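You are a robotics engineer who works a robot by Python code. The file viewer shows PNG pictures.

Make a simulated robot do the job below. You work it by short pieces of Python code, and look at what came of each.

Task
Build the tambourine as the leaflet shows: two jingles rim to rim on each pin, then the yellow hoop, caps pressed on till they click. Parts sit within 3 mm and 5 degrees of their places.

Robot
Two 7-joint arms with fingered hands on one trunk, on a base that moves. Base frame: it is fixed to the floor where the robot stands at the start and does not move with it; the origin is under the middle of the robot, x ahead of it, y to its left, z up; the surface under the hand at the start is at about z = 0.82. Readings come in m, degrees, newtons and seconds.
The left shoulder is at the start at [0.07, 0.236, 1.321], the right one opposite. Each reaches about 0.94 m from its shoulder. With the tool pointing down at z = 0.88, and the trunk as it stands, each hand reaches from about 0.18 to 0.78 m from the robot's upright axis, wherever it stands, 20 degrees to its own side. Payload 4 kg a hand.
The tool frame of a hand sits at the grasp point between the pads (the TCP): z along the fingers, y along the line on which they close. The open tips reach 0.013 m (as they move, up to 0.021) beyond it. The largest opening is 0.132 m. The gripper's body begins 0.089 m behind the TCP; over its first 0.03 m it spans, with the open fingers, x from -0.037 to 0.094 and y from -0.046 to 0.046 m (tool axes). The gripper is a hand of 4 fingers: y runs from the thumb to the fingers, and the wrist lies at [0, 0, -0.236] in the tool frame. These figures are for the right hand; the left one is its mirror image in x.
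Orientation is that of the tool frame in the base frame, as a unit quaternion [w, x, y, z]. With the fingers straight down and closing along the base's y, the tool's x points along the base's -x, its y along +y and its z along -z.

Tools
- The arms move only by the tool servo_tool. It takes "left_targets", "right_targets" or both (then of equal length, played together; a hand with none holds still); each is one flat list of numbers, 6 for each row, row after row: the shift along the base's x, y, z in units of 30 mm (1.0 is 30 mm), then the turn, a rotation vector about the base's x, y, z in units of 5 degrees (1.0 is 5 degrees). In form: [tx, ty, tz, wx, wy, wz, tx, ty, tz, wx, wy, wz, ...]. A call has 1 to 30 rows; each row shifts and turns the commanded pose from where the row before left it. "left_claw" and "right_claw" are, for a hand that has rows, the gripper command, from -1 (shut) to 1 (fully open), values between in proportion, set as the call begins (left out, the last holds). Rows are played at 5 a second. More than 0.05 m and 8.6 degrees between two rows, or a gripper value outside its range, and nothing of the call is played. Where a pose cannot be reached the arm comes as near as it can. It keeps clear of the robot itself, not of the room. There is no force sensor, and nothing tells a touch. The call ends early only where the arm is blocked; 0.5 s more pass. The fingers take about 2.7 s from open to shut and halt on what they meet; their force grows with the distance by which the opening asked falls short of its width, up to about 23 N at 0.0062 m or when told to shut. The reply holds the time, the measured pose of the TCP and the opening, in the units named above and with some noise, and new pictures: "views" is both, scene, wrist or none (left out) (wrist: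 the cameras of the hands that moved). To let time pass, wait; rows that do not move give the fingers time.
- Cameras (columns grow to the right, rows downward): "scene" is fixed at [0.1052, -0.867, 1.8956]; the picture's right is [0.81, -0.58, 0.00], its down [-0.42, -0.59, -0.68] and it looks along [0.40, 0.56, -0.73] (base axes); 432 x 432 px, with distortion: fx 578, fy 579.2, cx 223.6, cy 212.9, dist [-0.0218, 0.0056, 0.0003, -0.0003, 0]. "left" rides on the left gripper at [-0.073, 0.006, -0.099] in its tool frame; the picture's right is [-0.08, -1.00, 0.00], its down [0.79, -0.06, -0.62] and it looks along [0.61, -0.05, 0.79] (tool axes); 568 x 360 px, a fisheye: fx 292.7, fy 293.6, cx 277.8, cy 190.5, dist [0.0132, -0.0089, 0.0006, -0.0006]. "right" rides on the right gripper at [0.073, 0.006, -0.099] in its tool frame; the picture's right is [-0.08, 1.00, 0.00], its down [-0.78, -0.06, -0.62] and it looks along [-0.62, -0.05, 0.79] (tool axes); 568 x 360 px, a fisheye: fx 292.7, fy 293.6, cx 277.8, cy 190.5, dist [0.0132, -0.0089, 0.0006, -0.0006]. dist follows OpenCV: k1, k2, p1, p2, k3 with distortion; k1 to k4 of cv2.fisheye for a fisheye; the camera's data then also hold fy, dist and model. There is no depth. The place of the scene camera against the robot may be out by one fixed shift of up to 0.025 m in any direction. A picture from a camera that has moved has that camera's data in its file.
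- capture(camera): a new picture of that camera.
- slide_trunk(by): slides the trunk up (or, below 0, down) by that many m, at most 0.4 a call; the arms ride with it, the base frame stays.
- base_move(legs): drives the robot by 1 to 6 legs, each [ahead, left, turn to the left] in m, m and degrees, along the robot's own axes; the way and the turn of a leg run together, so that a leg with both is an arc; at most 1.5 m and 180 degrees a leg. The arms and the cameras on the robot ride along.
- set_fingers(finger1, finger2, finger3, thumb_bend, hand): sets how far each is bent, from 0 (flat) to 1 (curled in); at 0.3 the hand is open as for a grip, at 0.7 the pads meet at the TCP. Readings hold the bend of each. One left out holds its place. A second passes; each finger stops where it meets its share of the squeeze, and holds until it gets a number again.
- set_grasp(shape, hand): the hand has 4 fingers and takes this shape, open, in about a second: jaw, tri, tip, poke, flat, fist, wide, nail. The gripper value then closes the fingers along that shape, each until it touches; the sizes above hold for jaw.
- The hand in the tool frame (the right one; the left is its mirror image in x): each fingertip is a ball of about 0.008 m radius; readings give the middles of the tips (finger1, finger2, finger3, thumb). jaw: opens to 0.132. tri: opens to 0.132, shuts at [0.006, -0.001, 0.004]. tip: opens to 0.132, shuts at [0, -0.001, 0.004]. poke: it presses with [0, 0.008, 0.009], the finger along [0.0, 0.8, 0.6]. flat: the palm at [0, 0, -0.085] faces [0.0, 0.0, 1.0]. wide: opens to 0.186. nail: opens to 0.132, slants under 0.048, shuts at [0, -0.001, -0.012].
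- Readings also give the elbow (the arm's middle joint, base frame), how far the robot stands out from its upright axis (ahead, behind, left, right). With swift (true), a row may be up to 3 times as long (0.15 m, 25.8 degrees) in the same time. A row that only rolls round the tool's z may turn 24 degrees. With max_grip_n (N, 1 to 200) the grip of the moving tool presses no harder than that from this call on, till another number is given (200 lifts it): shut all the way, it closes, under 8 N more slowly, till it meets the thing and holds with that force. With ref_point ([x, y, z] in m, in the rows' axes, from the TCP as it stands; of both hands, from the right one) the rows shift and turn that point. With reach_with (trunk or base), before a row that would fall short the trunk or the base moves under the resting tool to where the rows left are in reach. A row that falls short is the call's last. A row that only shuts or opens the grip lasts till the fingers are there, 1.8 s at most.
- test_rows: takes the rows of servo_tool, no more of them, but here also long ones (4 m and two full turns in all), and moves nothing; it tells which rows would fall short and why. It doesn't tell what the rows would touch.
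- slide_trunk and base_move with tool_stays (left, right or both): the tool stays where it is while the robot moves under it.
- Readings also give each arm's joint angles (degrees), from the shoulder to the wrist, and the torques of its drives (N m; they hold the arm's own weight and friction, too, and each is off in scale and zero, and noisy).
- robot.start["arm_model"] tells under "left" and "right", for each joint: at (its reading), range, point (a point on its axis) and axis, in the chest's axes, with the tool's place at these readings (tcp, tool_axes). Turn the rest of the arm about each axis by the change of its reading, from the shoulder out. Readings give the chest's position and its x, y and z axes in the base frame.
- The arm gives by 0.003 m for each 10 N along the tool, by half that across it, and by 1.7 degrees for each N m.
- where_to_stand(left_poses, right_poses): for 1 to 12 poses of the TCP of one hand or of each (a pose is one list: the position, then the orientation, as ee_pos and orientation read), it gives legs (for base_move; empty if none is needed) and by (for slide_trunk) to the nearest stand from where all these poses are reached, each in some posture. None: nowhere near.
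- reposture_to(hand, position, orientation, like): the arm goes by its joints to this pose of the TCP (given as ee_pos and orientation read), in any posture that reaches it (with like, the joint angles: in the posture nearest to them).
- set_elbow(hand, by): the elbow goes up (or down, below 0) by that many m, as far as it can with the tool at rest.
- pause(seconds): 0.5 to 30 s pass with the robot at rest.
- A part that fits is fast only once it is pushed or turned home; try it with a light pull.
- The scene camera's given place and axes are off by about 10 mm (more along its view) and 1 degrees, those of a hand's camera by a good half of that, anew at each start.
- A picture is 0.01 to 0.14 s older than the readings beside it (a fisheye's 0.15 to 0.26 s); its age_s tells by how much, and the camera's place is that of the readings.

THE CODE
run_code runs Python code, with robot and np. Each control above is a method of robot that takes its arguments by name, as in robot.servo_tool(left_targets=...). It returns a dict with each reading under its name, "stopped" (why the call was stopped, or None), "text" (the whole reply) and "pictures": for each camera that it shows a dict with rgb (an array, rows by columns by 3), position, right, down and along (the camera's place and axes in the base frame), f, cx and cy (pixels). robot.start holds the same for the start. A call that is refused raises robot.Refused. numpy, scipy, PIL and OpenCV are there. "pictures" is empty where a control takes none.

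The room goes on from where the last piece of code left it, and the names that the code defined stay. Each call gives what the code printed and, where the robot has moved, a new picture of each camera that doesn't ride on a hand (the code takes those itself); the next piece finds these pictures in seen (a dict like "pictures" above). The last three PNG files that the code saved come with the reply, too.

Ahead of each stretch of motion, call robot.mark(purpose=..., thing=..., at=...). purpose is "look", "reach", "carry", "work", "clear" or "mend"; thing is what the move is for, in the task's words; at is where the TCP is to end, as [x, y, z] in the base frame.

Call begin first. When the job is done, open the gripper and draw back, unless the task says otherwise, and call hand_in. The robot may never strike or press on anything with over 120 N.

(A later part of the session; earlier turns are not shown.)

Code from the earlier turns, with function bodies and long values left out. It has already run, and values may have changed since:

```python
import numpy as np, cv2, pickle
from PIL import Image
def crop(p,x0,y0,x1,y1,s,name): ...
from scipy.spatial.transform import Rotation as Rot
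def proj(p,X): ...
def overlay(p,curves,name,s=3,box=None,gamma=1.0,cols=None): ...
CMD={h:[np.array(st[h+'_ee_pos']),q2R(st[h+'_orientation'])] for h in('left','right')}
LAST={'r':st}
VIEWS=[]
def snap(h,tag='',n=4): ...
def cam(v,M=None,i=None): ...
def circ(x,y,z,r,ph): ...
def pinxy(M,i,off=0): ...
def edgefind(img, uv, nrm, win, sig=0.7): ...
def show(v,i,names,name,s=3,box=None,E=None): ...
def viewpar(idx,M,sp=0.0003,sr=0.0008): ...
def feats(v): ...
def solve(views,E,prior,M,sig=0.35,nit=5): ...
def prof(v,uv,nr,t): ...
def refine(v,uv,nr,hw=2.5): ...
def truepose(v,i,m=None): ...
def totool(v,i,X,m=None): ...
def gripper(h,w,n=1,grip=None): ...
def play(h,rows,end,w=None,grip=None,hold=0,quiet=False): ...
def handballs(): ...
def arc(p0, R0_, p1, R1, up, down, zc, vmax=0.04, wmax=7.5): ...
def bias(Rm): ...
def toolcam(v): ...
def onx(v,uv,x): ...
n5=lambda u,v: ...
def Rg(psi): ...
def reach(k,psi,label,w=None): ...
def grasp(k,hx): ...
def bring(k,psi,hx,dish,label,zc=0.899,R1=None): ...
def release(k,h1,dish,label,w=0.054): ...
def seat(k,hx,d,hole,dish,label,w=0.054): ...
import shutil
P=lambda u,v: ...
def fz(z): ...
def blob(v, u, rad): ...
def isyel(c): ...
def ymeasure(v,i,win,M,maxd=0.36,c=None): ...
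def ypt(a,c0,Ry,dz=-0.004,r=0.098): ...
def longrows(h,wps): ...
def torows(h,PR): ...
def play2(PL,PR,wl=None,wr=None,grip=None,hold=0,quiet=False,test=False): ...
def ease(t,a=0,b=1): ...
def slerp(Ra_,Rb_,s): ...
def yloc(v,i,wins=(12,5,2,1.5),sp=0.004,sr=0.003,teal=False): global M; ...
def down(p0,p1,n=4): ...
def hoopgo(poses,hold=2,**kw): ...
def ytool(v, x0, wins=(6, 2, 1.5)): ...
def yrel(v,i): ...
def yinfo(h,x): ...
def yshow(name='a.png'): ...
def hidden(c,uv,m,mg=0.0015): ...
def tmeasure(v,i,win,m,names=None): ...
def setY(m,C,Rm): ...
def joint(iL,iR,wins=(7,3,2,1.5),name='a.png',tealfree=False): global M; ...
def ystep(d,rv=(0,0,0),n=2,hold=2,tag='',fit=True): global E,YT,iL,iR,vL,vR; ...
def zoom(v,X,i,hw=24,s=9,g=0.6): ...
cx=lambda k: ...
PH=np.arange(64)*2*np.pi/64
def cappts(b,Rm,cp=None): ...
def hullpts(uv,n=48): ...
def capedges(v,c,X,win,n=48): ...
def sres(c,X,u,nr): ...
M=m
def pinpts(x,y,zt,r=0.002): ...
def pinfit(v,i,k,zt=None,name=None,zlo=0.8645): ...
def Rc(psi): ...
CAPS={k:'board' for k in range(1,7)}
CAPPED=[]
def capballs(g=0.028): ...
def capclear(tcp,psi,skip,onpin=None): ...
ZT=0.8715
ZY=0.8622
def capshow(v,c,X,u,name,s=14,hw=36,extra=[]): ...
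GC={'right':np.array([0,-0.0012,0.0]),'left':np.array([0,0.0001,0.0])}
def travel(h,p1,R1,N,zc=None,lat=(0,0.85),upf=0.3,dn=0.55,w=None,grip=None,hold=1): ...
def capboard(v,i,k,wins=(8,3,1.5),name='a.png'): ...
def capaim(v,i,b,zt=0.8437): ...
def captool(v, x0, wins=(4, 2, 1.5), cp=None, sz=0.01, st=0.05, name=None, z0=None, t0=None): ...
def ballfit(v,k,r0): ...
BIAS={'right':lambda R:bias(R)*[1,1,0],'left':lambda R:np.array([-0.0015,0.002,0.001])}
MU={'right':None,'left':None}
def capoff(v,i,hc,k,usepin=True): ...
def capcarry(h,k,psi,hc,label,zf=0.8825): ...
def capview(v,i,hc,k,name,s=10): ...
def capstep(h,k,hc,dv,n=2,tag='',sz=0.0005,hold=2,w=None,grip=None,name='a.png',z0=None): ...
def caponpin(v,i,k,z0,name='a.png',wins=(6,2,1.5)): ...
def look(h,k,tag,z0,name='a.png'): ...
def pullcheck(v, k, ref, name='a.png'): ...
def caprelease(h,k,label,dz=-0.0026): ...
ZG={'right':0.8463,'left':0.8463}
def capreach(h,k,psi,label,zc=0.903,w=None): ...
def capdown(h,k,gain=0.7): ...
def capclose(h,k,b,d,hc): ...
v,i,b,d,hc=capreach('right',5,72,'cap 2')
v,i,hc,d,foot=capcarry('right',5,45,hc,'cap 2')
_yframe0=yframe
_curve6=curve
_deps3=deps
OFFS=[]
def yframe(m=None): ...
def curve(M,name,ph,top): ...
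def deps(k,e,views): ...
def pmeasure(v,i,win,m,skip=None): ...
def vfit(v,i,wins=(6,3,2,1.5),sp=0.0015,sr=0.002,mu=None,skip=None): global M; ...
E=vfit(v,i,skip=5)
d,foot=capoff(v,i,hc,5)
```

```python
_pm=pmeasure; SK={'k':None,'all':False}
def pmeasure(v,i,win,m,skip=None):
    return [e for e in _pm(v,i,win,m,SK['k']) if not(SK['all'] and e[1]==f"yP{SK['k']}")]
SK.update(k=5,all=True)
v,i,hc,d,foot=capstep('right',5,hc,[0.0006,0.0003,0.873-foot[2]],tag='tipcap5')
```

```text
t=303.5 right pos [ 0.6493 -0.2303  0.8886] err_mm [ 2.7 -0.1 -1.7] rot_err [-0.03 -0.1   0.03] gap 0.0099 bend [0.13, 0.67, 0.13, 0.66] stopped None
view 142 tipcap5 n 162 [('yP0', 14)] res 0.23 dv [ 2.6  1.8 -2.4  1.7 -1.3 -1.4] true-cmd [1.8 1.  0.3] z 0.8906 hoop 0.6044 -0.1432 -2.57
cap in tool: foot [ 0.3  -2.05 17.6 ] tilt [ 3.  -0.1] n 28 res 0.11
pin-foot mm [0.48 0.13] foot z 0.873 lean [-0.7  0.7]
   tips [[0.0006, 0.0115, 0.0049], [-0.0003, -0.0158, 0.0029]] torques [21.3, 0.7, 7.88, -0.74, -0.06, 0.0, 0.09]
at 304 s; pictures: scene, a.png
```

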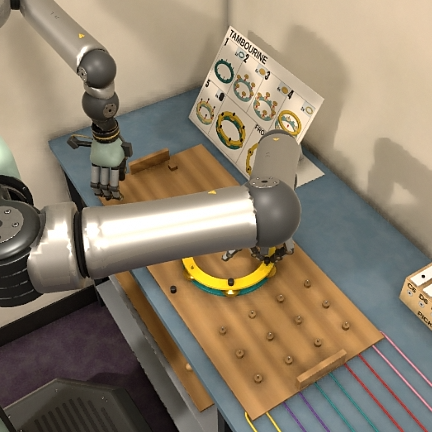

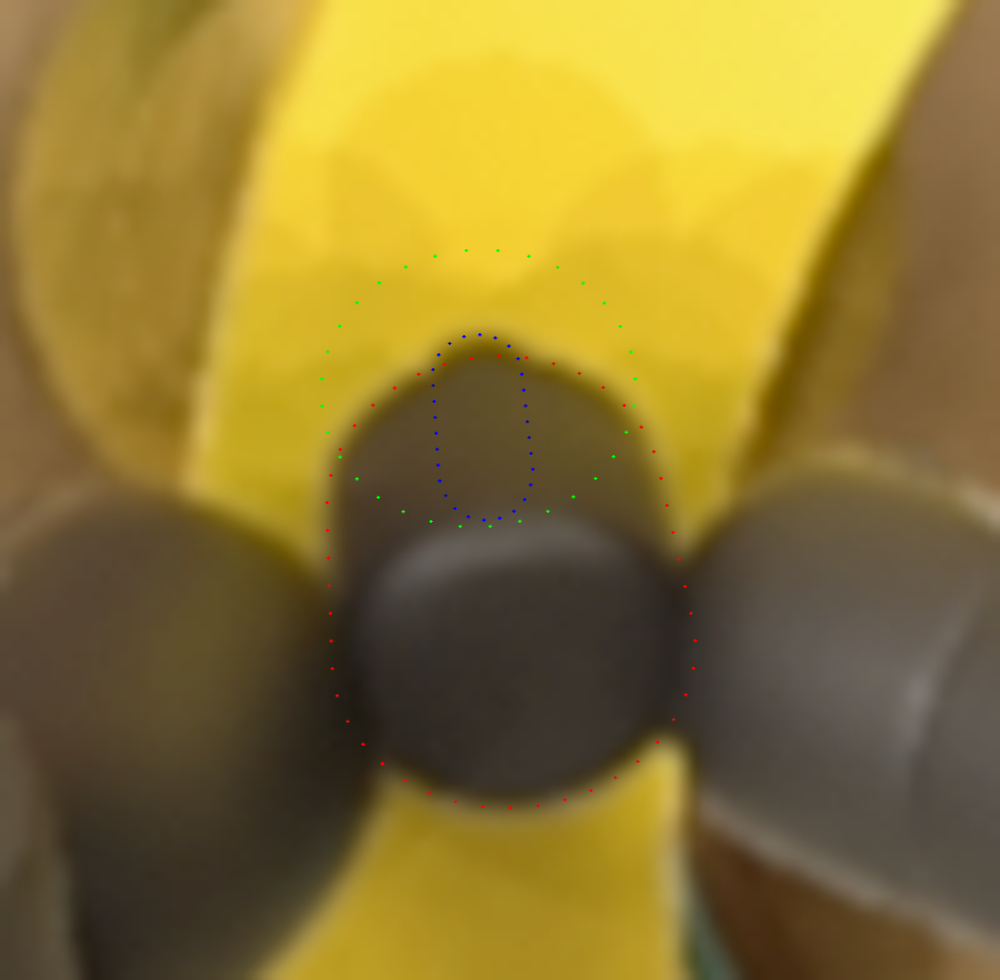

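```python
def one(h,P_,**kw): return play2(P_ if h=='left' else None,P_ if h=='right' else None,**kw)
def cappress(h,k,hc,d,foot,label,over=0.0087):
    p0,R1=CMD[h]; zs=p0[2]-(foot[2]-ZY); LAST['zs']=zs; xy=p0[:2]+d*0.8
    robot.mark(purpose='work',thing=label,at=[float(xy[0]),float(xy[1]),float(zs)])
    one(h,[(np.r_[xy,z],R1) for z in(p0[2]-0.0008,p0[2]-0.003,(p0[2]-0.003+zs+0.0035)/2,zs+0.0035)],hold=1,quiet=True)
    v=snap(h,f'oncap{k}'); i=len(VIEWS)-1; h2=captool(v,hc,sz=0.0002,st=0.05,wins=(5,2,1.5),name='c.png')
    assert np.linalg.norm(h2[:2]-hc[:2])<0.0016 and np.abs(h2[3:]-hc[3:]).max()<0.12,'cap shifted in the fingers'
    return cappush(h,k,over)
def cappush(h,k,over=0.0087):
    p0,R1=CMD[h]; zs=LAST['zs']; xy=p0[:2]
    one(h,[(np.r_[xy,zs+z],R1) for z in(0.0035,0.003,0.001,-0.0015,-0.004,-0.0065,-over)],wl=0.002,wr=0.002,grip=20,hold=2)
    v,i,x=look(h,k,f'presscap{k}',0.8625,name=None); ref=(v,i); LAST['ref']=ref
    assert x[2]-ZY<0.0012,'not down'
    return cappull(h,k)
def cappull(h,k,up=0.0036):
    p0,R1=CMD[h]; zs=LAST['zs']; xy=p0[:2]
    r=one(h,[(np.r_[xy,zs+z],R1) for z in(-0.005,-0.002,0,0.0012,0.0024,up)],wl=0.004,wr=0.004,grip=6,hold=2)
    v=snap(h,f'pullcap{k}'); print(r[h+'_joint torques']); return pullcheck(v,k,LAST['ref'])
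gap=cappress('right',5,hc,d,foot,'cap 2')
```

```text
cap in tool: foot [-0.36 -2.05 17.72] tilt [ 2.9 -1.3] n 22 res 0.09
t=306.6 right pos [ 0.6518 -0.2288  0.8741] err_mm [4.8 1.3 3.2] rot_err [-0.05 -0.35 -0.23] gap 0.0092 bend [0.26, 0.7, 0.26, 0.68] stopped None
view 144 presscap5 n 143 [('yP0', 13)] res 0.21 dv [ 1.7  1.9 -2.4  2.7 -3.  -3.3] true-cmd [4.3 1.3 5.6] z 0.8764 hoop 0.6044 -0.1432 -2.97
cap on pin 5 gap over hoop mm 1.42 off [0.03 0.03] n 16 foot in tool [ 2.9 -0.1 12.8]
   tips [[-0.0006, 0.0087, 0.0048], [0.0002, -0.01, 0.0024]] torques [15.16, -1.09, 5.32, 0.53, 0.08, 0.31, 0.09]
Traceback (most recent call last):
  File "code128", line 19, in <module>
    gap=cappress('right',5,hc,d,foot,'cap 2')
  File "code128", line 8, in cappress
    return cappush(h,k,over)
  File "code128", line 13, in cappush
    assert x[2]-ZY<0.0012,'not down'
           ^^^^^^^^^^^^^^
AssertionError: not down
at 307 s; pictures: scene, c.png
```

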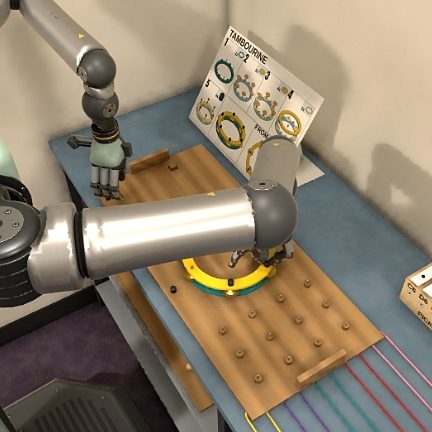

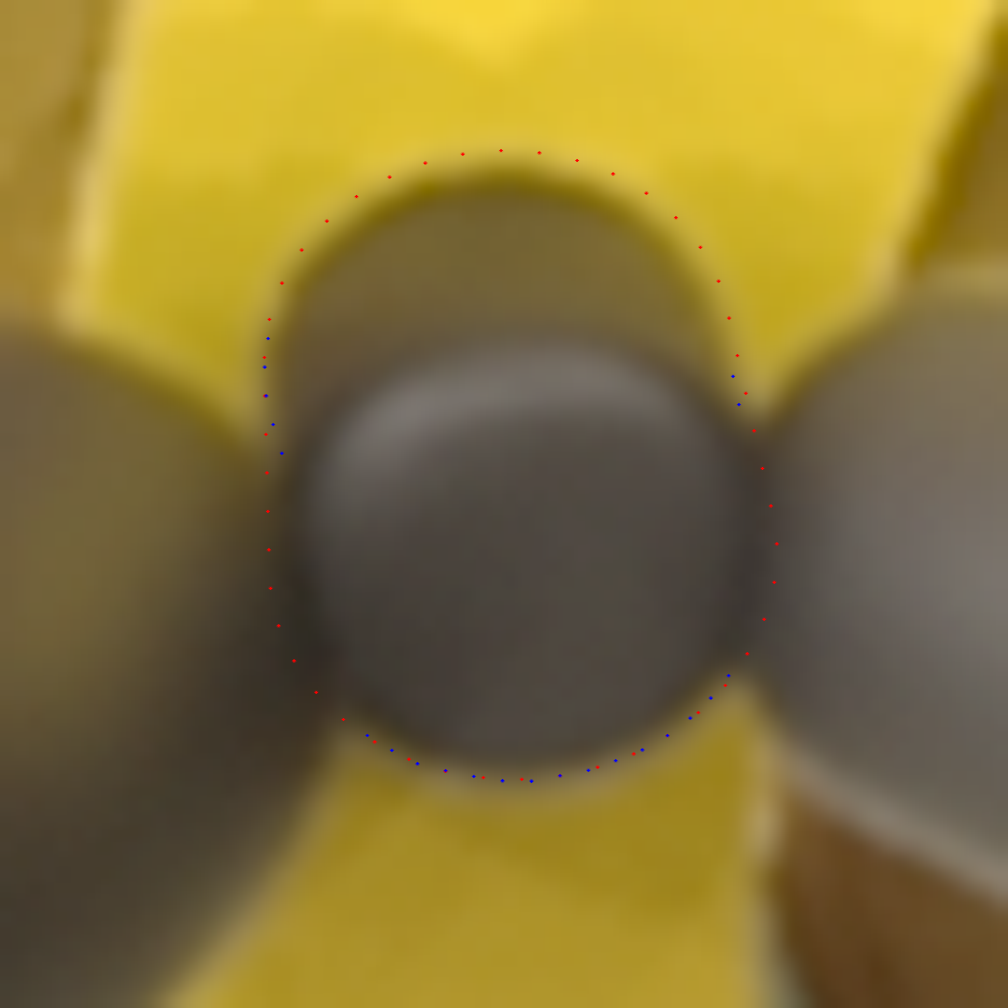

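```python
def capedges(v,c,X,win,n=48):
    P_,nr=hullpts(proj(c,X),n); a=v['rgb'].astype(float); f=v.setdefault('FC',-(a[...,0]*0.6+a[...,1]*0.4))
    d,g=edgefind(f,P_,nr,win); u=P_+d[:,None]*nr; d2,k,ci,co=refine(v,u,nr,hw=2.2); u=u+d2[:,None]*nr
    k&=(g>6)&(co.max(1)>ci.max(1)+22)&(co.max(1)-co.min(1)>25)&(ci.max(1)-ci.min(1)<np.maximum(45,0.5*(co.max(1)-co.min(1))))&(u[:,1]>4)&(u[:,1]<355)&(u[:,0]>4)&(u[:,0]<563)
    return u[k],nr[k]
v=VIEWS[144]; i=144; x=caponpin(v,i,5,0.8625,'a.png'); show(v,i,['yO','yI'],'b.png',s=2,E=v['E'])
print(captool(VIEWS[143],hc,sz=0.0002,st=0.05,wins=(5,2,1.5)))
```

```text
cap on pin 5 gap over hoop mm 1.37 off [ 0.29 -0.16] n 33 foot in tool [ 2.9 -0.5 12.8]
cap in tool: foot [-1.14 -2.17 17.78] tilt [ 3.  -6.4] n 46 res 0.1
[-0.0011 -0.0022  0.0178  0.0519 -0.111 ]
at 307 s; pictures: a.png, b.png
```

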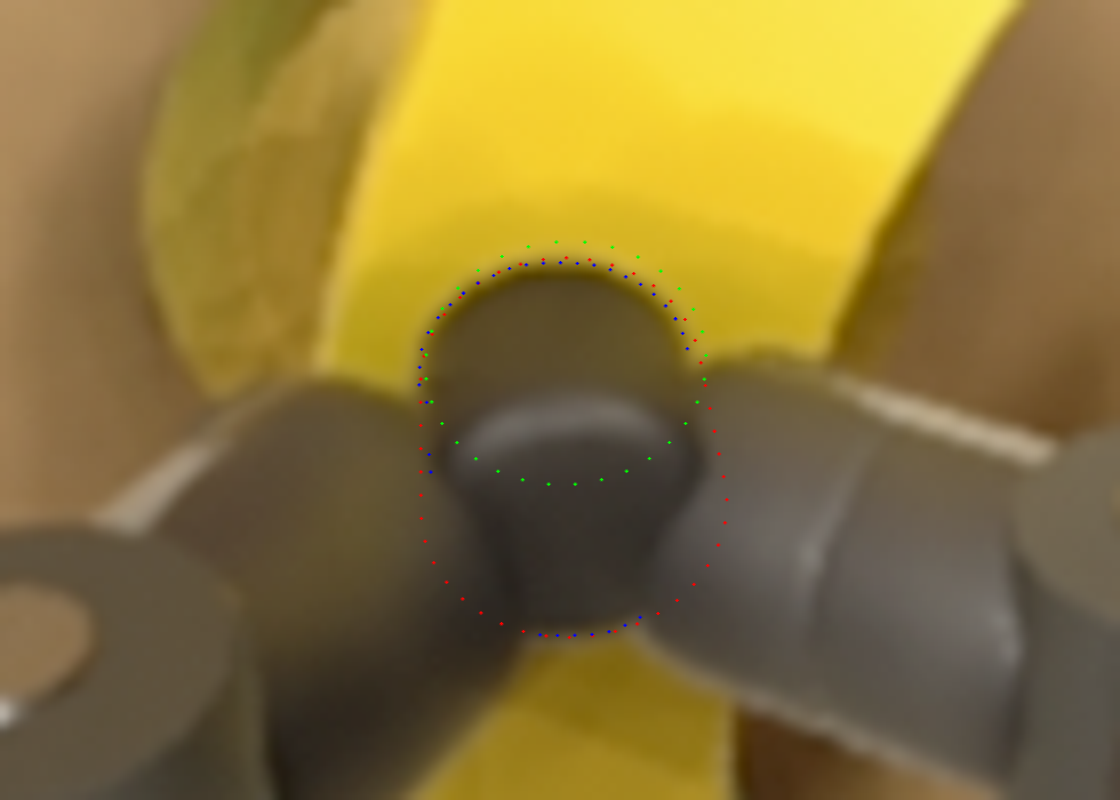

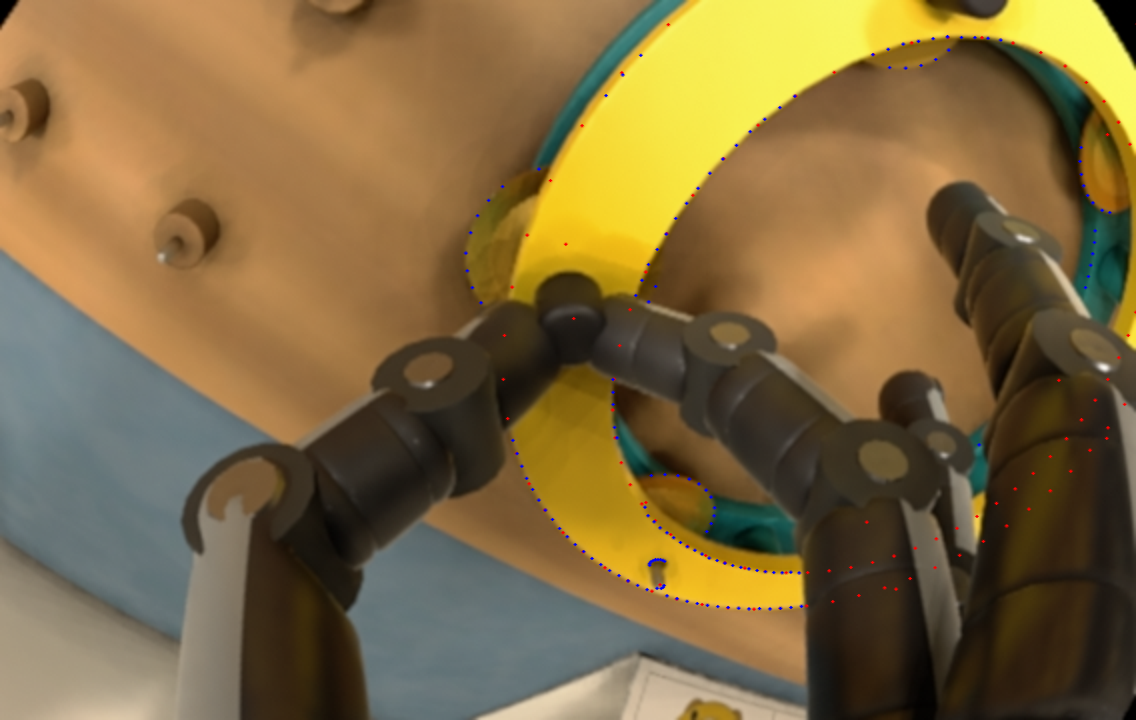

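```python
gap=cappull('right',5)
v=VIEWS[-1]; print(v['tips']); crop(v,0,0,568,360,2,'b.png')
```

```text
t=308.3 right pos [ 0.65   -0.23    0.8805] err_mm [ 3.   0.1 -2.7] rot_err [0.03 0.05 0.03] gap 0.0069 bend [0.14, 0.69, 0.15, 0.68] stopped None
[21.2, -0.06, 7.74, -0.72, -0.1, 0.09, 0.07]
presscap5 hoop under cap in tool [649.3 230.5  17. ] far side z 16.8 cap gap mm 0.0 n 0
pullcap5 hoop under cap in tool [649.3 230.5  17. ] far side z 16.8 cap gap mm 0.0 n 0
[[ 0.0227  0.0897 -0.0028]
 [ 0.0001  0.0103  0.0055]
 [-0.0235  0.0897 -0.0027]
 [ 0.0006 -0.0131  0.0037]]
at 308 s; pictures: scene, a.png, b.png
```

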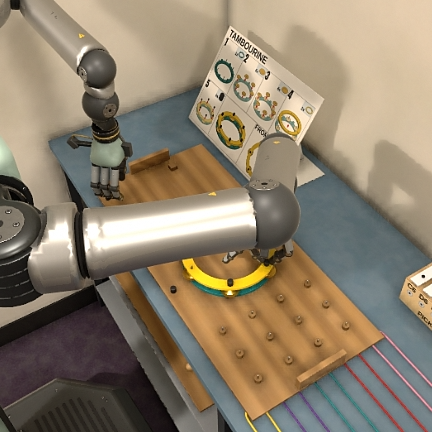

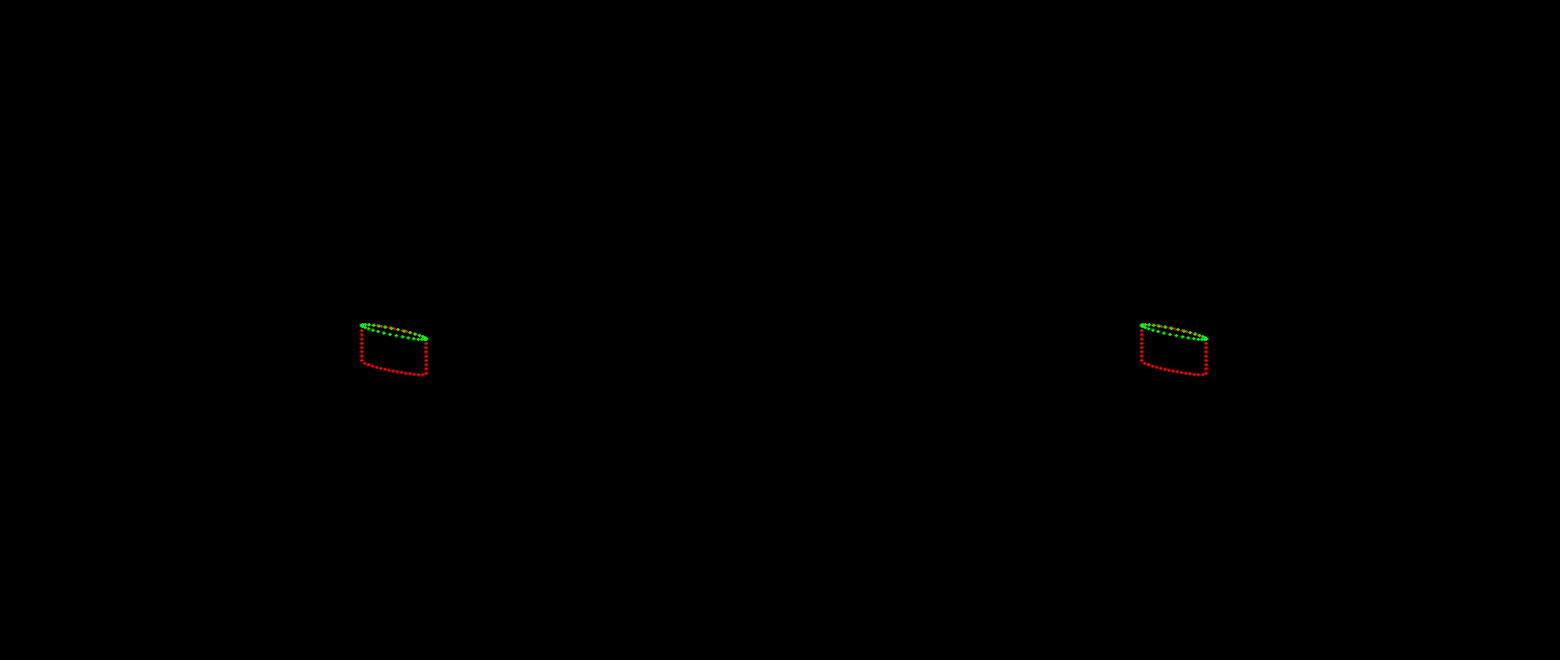

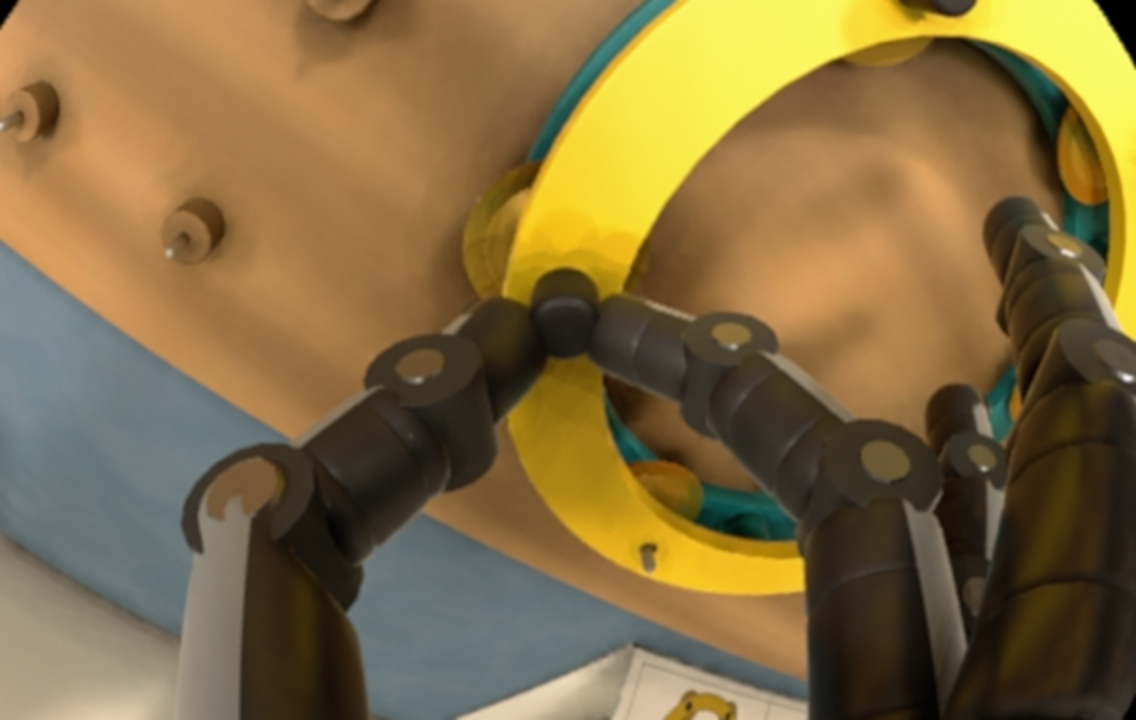

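```python
def freefit(v,i,x0=None):
    global M
    m=dict(M)
    for k in range(6): m[f'v{i}_{k}']=0.0 if x0 is None else x0[k]
    for win in(8,4,2,1.5):
        pr=viewpar([i],m,0.01,0.03); E=[e for e in ymeasure(v,i,win,m) if e[1][1]!='H']
        if win<5: E+=pmeasure(v,i,win,m)
        if win<3: E+=tmeasure(v,i,win,m)
        m,sd,e=solve(VIEWS,E,pr,m)
    M=m; v['E']=E; return e
def pullcheck(v,k,ref,name='a.png'):
    vr,ir=ref; i=[j for j,w in enumerate(VIEWS) if w is v][0]; out=[]; res_=[]
    for w,j in((vr,ir),(v,i)):
        e=freefit(w,j,[M[f'v{ir}_{q}']*(1 if j==ir else q>2) for q in range(6)]); x=caponpin(w,j,k,ZY+0.0005,None,wins=(7,2,1.5))
        near=totool(w,j,np.r_[pinxy(M,k),ZY]); far=totool(w,j,np.r_[pinxy(M,k+3),ZY]); t,Rt=truepose(w,j)
        print('  ',w['tag'],'res',round(e,2),[(q[1],len(q[2])) for q in w['E'] if q[1][:2]=='yP'],'near z',round(near[2]*1000,1),'far z',round(far[2]*1000,1),'rel pose-cmd',np.round((t-w['cmd'][0])*1000,1),'rot',np.round(np.degrees(Rot.from_matrix(Rt@w['cmd'][1].T).as_rotvec()),2)); res_.append((near[2]-far[2],x[2]-ZY))
        c=cam(w,M,j); u0=proj(c,np.r_[pinxy(M,k),ZY])[0].round() if not out else u0
        out.append(overlay(w,[hullpts(proj(c,cappts(x,np.eye(3))),48)[0],proj(c,circ(*pinxy(M,k),ZY,0.007,PH[::2]))],None,s=6,box=(u0[0]-65,u0[1]-55,u0[0]+65,u0[1]+55),gamma=0.7,cols=[(255,0,0),(0,255,0)]))
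    Image.fromarray(np.hstack(out)).save(name); print('side lifted mm',round((res_[0][0]-res_[1][0])*1000,1),'cap gap mm',[round(q[1]*1000,2) for q in res_]); return res_[0][0]-res_[1][0],res_[1][1]
lift,gap=pullcheck(VIEWS[-1],5,LAST['ref']); show(VIEWS[-1],len(VIEWS)-1,['yO','yI'],'b.png',s=2,E=VIEWS[-1]['E'])
```

```text
cap on pin 5 gap over hoop mm 1.69 off [ 0.27 -0.16] n 33 foot in tool [ 3.  -0.4 12.7]
   presscap5 res 0.19 [('yP0', 13)] near z 14.4 far z 19.6 rel pose-cmd [4.4 1.4 5.7] rot [-0.58 -0.37  0.11]
cap on pin 5 gap over hoop mm 6.15 off [0.17 0.01] n 39 foot in tool [ 2.4 -1.5 15. ]
   pullcap5 res 0.2 [('yP0', 14)] near z 21.1 far z 28.2 rel pose-cmd [3.2 1.8 0.2] rot [-0.16  0.09  0.55]
side lifted mm 2.0 cap gap mm [np.float64(1.69), np.float64(6.15)]
at 308 s; pictures: a.png, b.png
```

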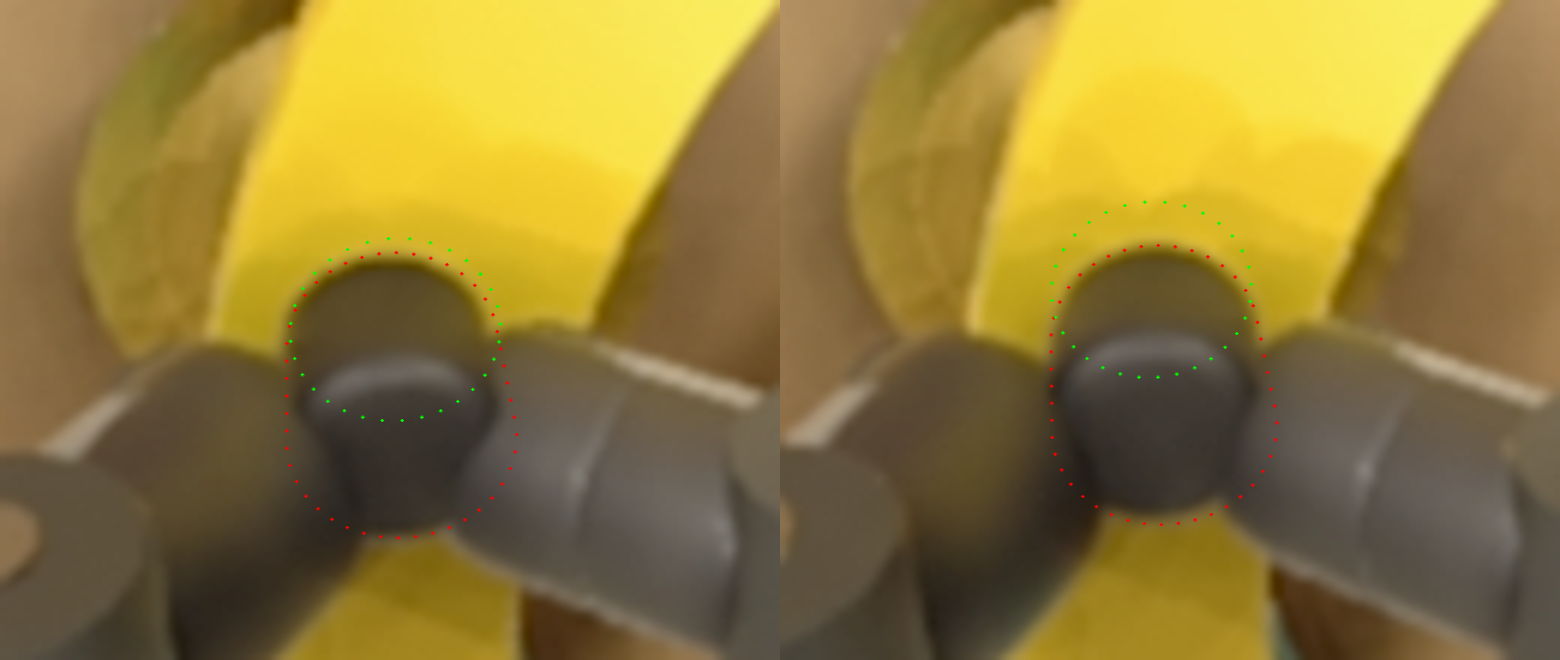

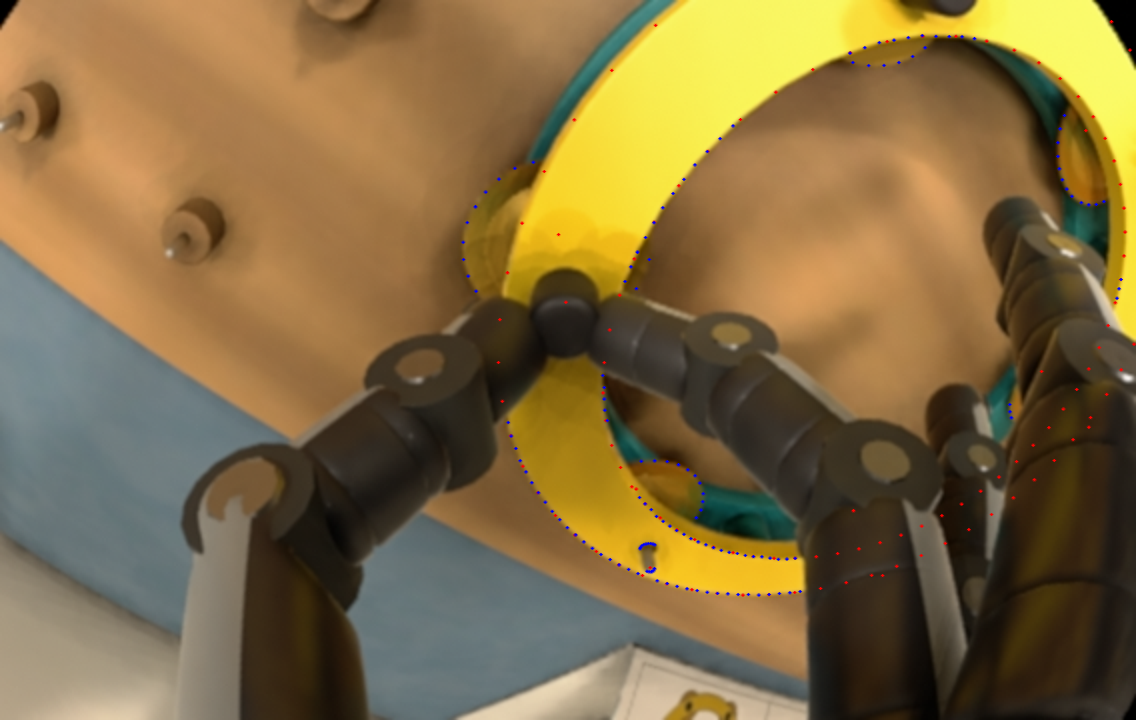

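```python
CAPPED.remove(4); SK.update(k=4,all=True)
for j in(132,133,134,135,136,137):
    w=VIEWS[j]; e=freefit(w,j,[M[f'v{j}_{q}'] if f'v{j}_0' in M else M[f'v134_{q}'] for q in range(6)]); t,Rt=truepose(w,j)
    print(j,w['tag'],round(e,2),[(q[1],len(q[2])) for q in w['E'] if q[1][:2]=='yP'],np.round((t-w['cmd'][0])*1000,1),'rot',np.round(np.degrees(Rot.from_matrix(Rt@w['cmd'][1].T).as_rotvec()),2)); caponpin(w,j,4,ZY+0.001,None)
CAPPED.append(4); SK.update(k=5,all=True)
for j in(142,143,144,145):
    w=VIEWS[j]; e=freefit(w,j,[M[f'v{j}_{q}'] if f'v{j}_0' in M else M[f'v142_{q}'] for q in range(6)]); t,Rt=truepose(w,j)
    print(j,w['tag'],round(e,2),np.round((t-w['cmd'][0])*1000,1),'rot',np.round(np.degrees(Rot.from_matrix(Rt@w['cmd'][1].T).as_rotvec()),2),'pin at tip in tool',np.round(totool(w,j,np.r_[pinxy(M,5),0.869])*1000,1))
hc2=captool(VIEWS[145],np.array([0.0024,-0.0015,0.015,0.04,0]),sz=0.001,st=0.1,wins=(5,2,1.5),name='a.png')
```

```text
132 oncap4 0.26 [('yP3', 11)] [ 2.8 -1.4  1.2] rot [-0.36 -0.23  0.23]
cap on pin 4 gap over hoop mm 3.49 off [-0.14  0.12] n 42 foot in tool [-2.2 -0.9 17.6]
133 presscap4 0.21 [('yP3', 11)] [ 2.8 -1.   3.4] rot [-0.42 -0.41  0.1 ]
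cap on pin 4 gap over hoop mm 0.55 off [0.08 0.2 ] n 36 foot in tool [-1.9 -0.6 14.9]
134 presscap4b 0.21 [('yP3', 10)] [ 2.8 -0.8  5.6] rot [-0.48 -0.44  0.13]
cap on pin 4 gap over hoop mm 0.15 off [0.06 0.1 ] n 35 foot in tool [-1.7 -0.3 13.5]
135 pullcap4 0.23 [('yP3', 11)] [ 2.6 -1.1 -0.5] rot [-0.45 -0.29 -0.18]
cap on pin 4 gap over hoop mm 0.12 off [0.08 0.12] n 35 foot in tool [-1.7 -0.9 16. ]
136 pullcap4b 0.24 [('yP3', 12)] [ 2.3 -1.4 -2. ] rot [ 0.08 -0.6  -0.24]
cap on pin 4 gap over hoop mm 0.03 off [0.08 0.18] n 39 foot in tool [-1.7 -1.2 18. ]
137 relcap4 0.23 [('yP3', 11)] [ 2.1 -1.3  0.8] rot [-0.49 -0.4  -0.19]
cap on pin 4 gap over hoop mm 0.25 off [0.07 0.12] n 64 foot in tool [-1.5 -1.4 18. ]
142 tipcap5 0.21 [1.1 0.6 0.4] rot [-0.33 -0.09 -0.27] pin at tip in tool [-0.2 -2.5 21.6]
143 oncap5 0.24 [1.  0.9 1.1] rot [-0.34 -0.1  -0.23] pin at tip in tool [ 0.3 -2.4 15.1]
144 presscap5 0.19 [4.4 1.4 5.7] rot [-0.58 -0.37  0.11] pin at tip in tool [3.1 0.1 7.6]
145 pullcap5 0.2 [3.2 1.8 0.2] rot [-0.16  0.09  0.55] pin at tip in tool [ 2.5 -1.4 14.3]
cap in tool: foot [ 1.32 -1.57 16.54] tilt [ 0.6 -4.1] n 41 res 0.1
at 308 s; pictures: a.png
```

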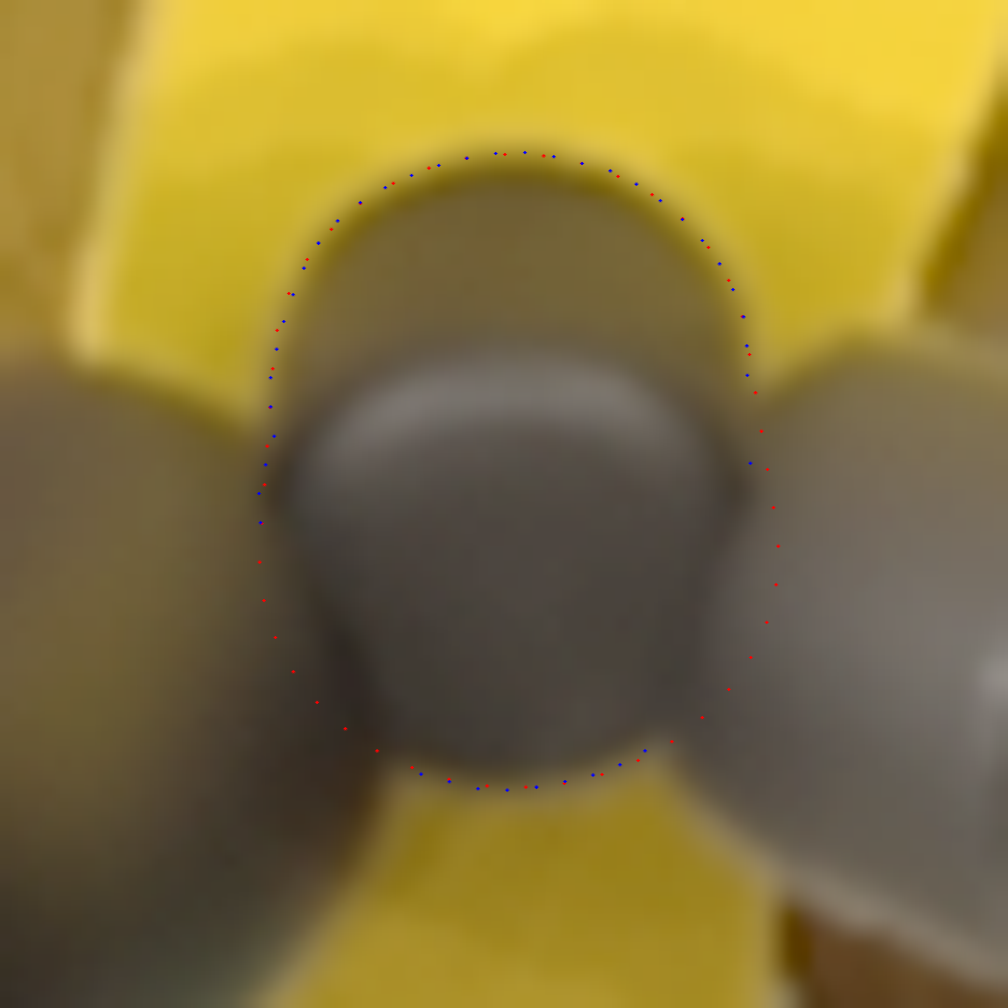

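```python
GC['right']=np.array([-0.0015,-0.0012,0.0])
p0,R1=CMD['right']; robot.mark(purpose='mend',thing='cap 2',at=[float(p0[0]),float(p0[1]),0.8795])
one('right',[(p0+[0,0,-z],R1) for z in(0.002,0.0038)],quiet=True)
gripper('right',0.024,n=1)
v=snap('right','loosecap5'); i=len(VIEWS)-1; e=freefit(v,i,[M[f'v145_{q}']*(q>2) for q in range(6)]); x=caponpin(v,i,5,ZY+0.001,'a.png')
t,Rt=truepose(v,i); print(e,np.round((t-v['cmd'][0])*1000,1),np.round(np.degrees(Rot.from_matrix(Rt@v['cmd'][1].T).as_rotvec()),2))
hc2=captool(v,np.r_[totool(v,i,x),0.04,0],sz=0.001,st=0.1,name='b.png')
```

```text
t=310.9 right pos [ 0.6501 -0.23    0.877 ] err_mm [ 3.1  0.1 -2.4] rot_err [-0.03 -0.09 -0.08] gap 0.0238 bend [0.02, 0.63, 0.02, 0.63] stopped None
cap on pin 5 gap over hoop mm 1.42 off [ 0.54 -0.25] n 64 foot in tool [ 2.5 -1.9 16.5]
0.20687718754009868 [3.5 1.9 0.8] [-0.21  0.12  0.46]
cap in tool: foot [ 1.89 -2.01 17.81] tilt [2.1 2. ] n 64 res 0.06
at 311 s; pictures: scene, a.png, b.png
```

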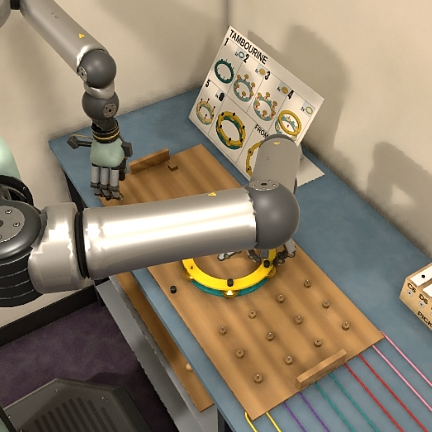

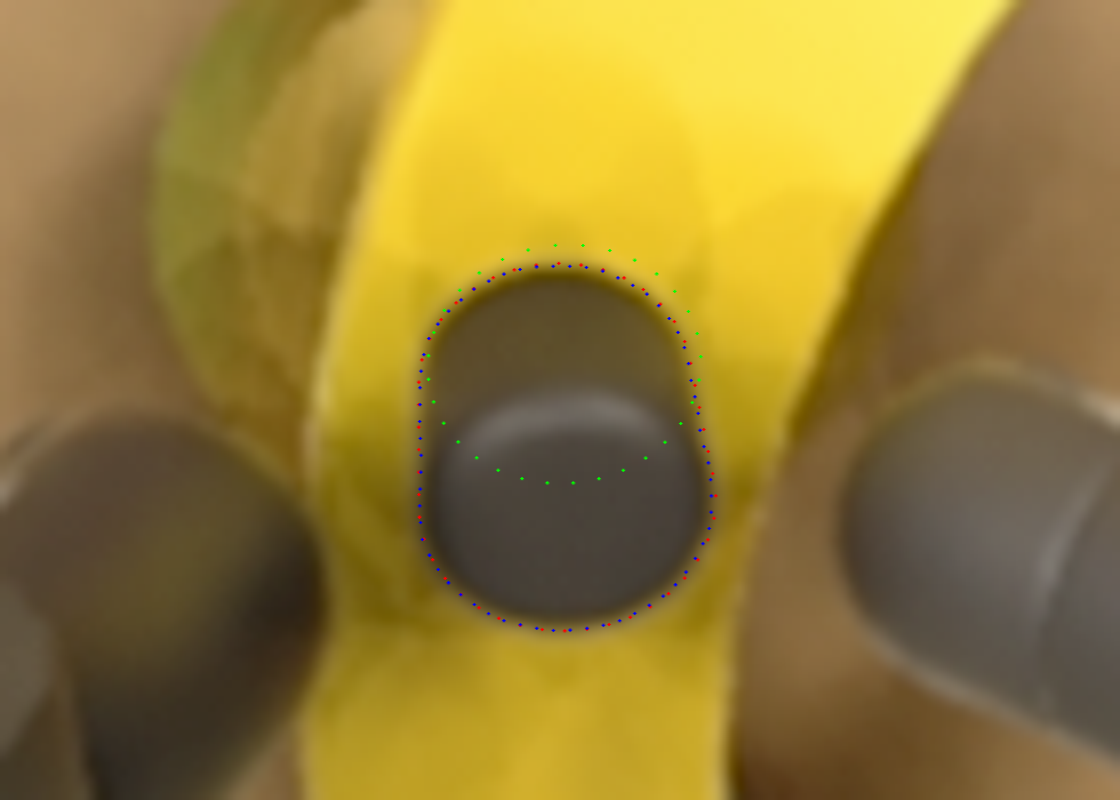

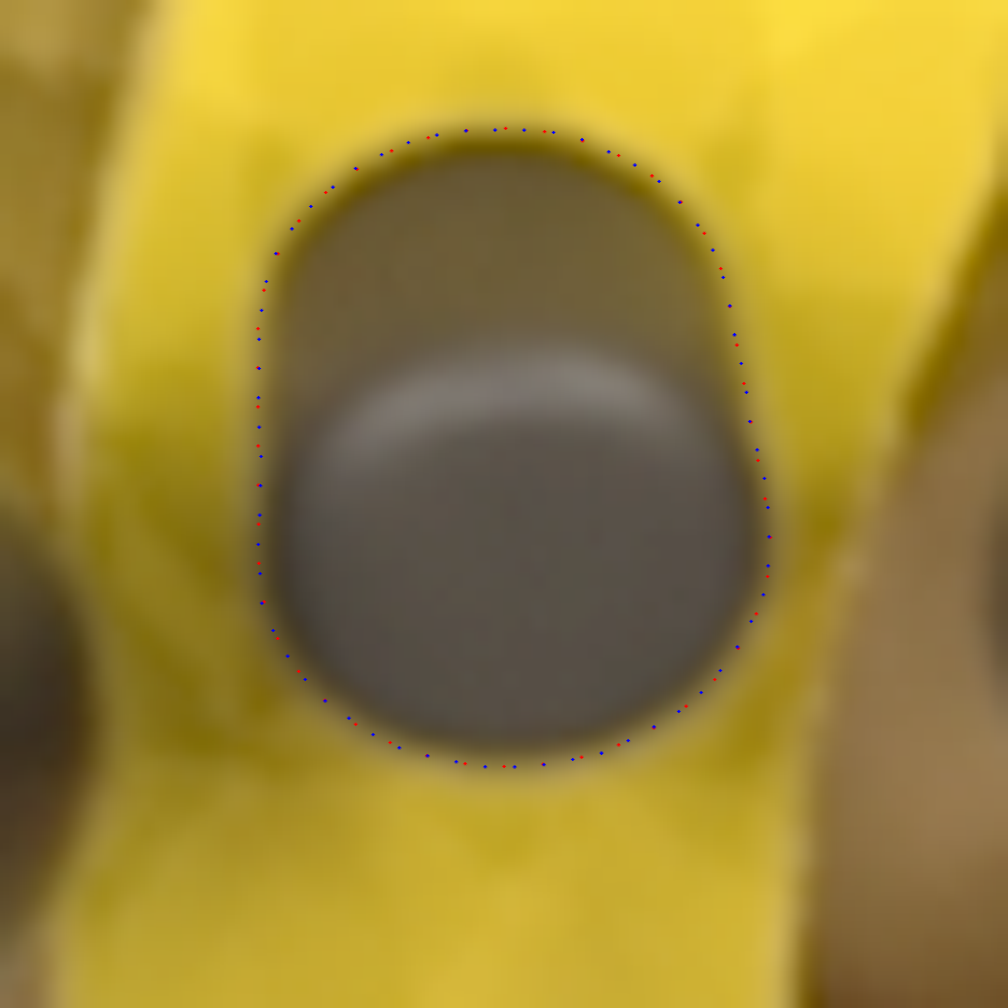

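```python
p0,R1=CMD['right']; p1=p0+R1@[0.0022+0.0015,-0.0017+0.0012,0]; p1[2]=p0[2]+0.0006
one('right',[((p0+p1)/2,R1),(p1,R1)],quiet=True)
r=gripper('right',0.004,n=6,grip=3)
v=snap('right','regrip5'); i=len(VIEWS)-1; e=freefit(v,i,[M[f'v146_{q}'] for q in range(6)]); x=caponpin(v,i,5,ZY+0.001,'a.png'); print(v['tips'])
```

```text
t=313.9 right pos [ 0.6474 -0.2338  0.8792] err_mm [ 2.7 -0.8 -0.8] rot_err [-0.03 -0.09 -0.08] gap 0.009 bend [0.13, 0.67, 0.12, 0.67] stopped None
cap on pin 5 gap over hoop mm 2.16 off [ 0.28 -0.16] n 40 foot in tool [-1.1 -0.7 16.1]
[[ 0.0236  0.0913 -0.0028]
 [-0.0005  0.0126  0.0061]
 [-0.0232  0.092  -0.0042]
 [-0.0003 -0.0146  0.004 ]]
at 314 s; pictures: scene, a.png
```

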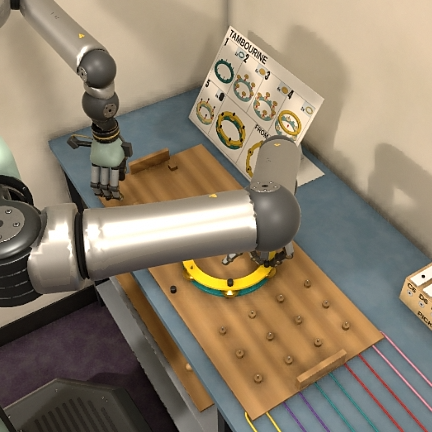

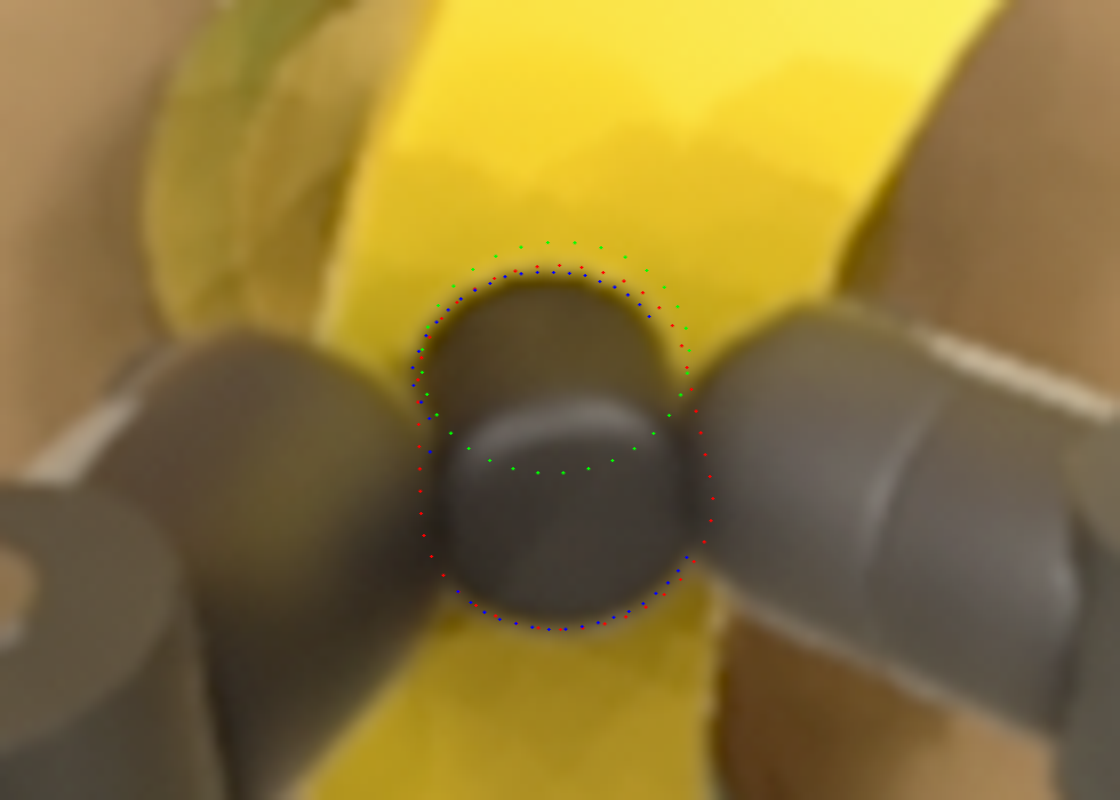

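```python
hc2=captool(v,np.r_[-0.0015,-0.001,0.017,0.04,0],sz=0.0005,st=0.1)
p0,R1=CMD['right']; LAST['zs']=zs=p0[2]-0.001; xy=p0[:2]
robot.mark(purpose='work',thing='cap 2',at=[float(xy[0]),float(xy[1]),float(zs)])
r=one('right',[(np.r_[xy,zs+z],R1) for z in(0.001,0.0,-0.002,-0.004,-0.0062,-0.0084)],wr=0.004,grip=15,hold=2)
v=snap('right','presscap5b'); i=len(VIEWS)-1; e=freefit(v,i,[M[f'v146_{q}'] for q in range(6)]); x=caponpin(v,i,5,ZY+0.001,'a.png'); print(v['tips'],r['right_joint torques']); LAST['ref']=(v,i)
t,Rt=truepose(v,i); print(e,np.round((t-v['cmd'][0])*1000,1),np.round(np.degrees(Rot.from_matrix(Rt@v['cmd'][1].T).as_rotvec()),2))
hc2=captool(v,np.r_[totool(v,i,x),0.04,0],sz=0.0005,st=0.1)
```

```text
cap in tool: foot [-2.25 -1.24 17.42] tilt [ 3.2 -2.1] n 42 res 0.08
t=315.7 right pos [ 0.6481 -0.2327  0.8739] err_mm [3.4 0.3 3.3] rot_err [ 0.08 -0.05 -0.19] gap 0.0099 bend [0.26, 0.69, 0.27, 0.67] stopped None
cap on pin 5 gap over hoop mm 2.37 off [ 0.31 -0.17] n 36 foot in tool [-0.3 -0.8 11.7]
[[ 0.0229  0.0785  0.0045]
 [-0.0001  0.0111  0.0036]
 [-0.0225  0.0772  0.0041]
 [ 0.0009 -0.0134  0.0028]] [16.03, -0.6, 5.19, -0.65, 0.3, -0.26, 0.08]
0.18793438228563844 [4.1 2.3 5.7] [-0.18 -0.02  0.4 ]
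cap in tool: foot [-0.86 -1.14 11.77] tilt [ 1.7 -4.9] n 35 res 0.09
at 316 s; pictures: scene, a.png
```

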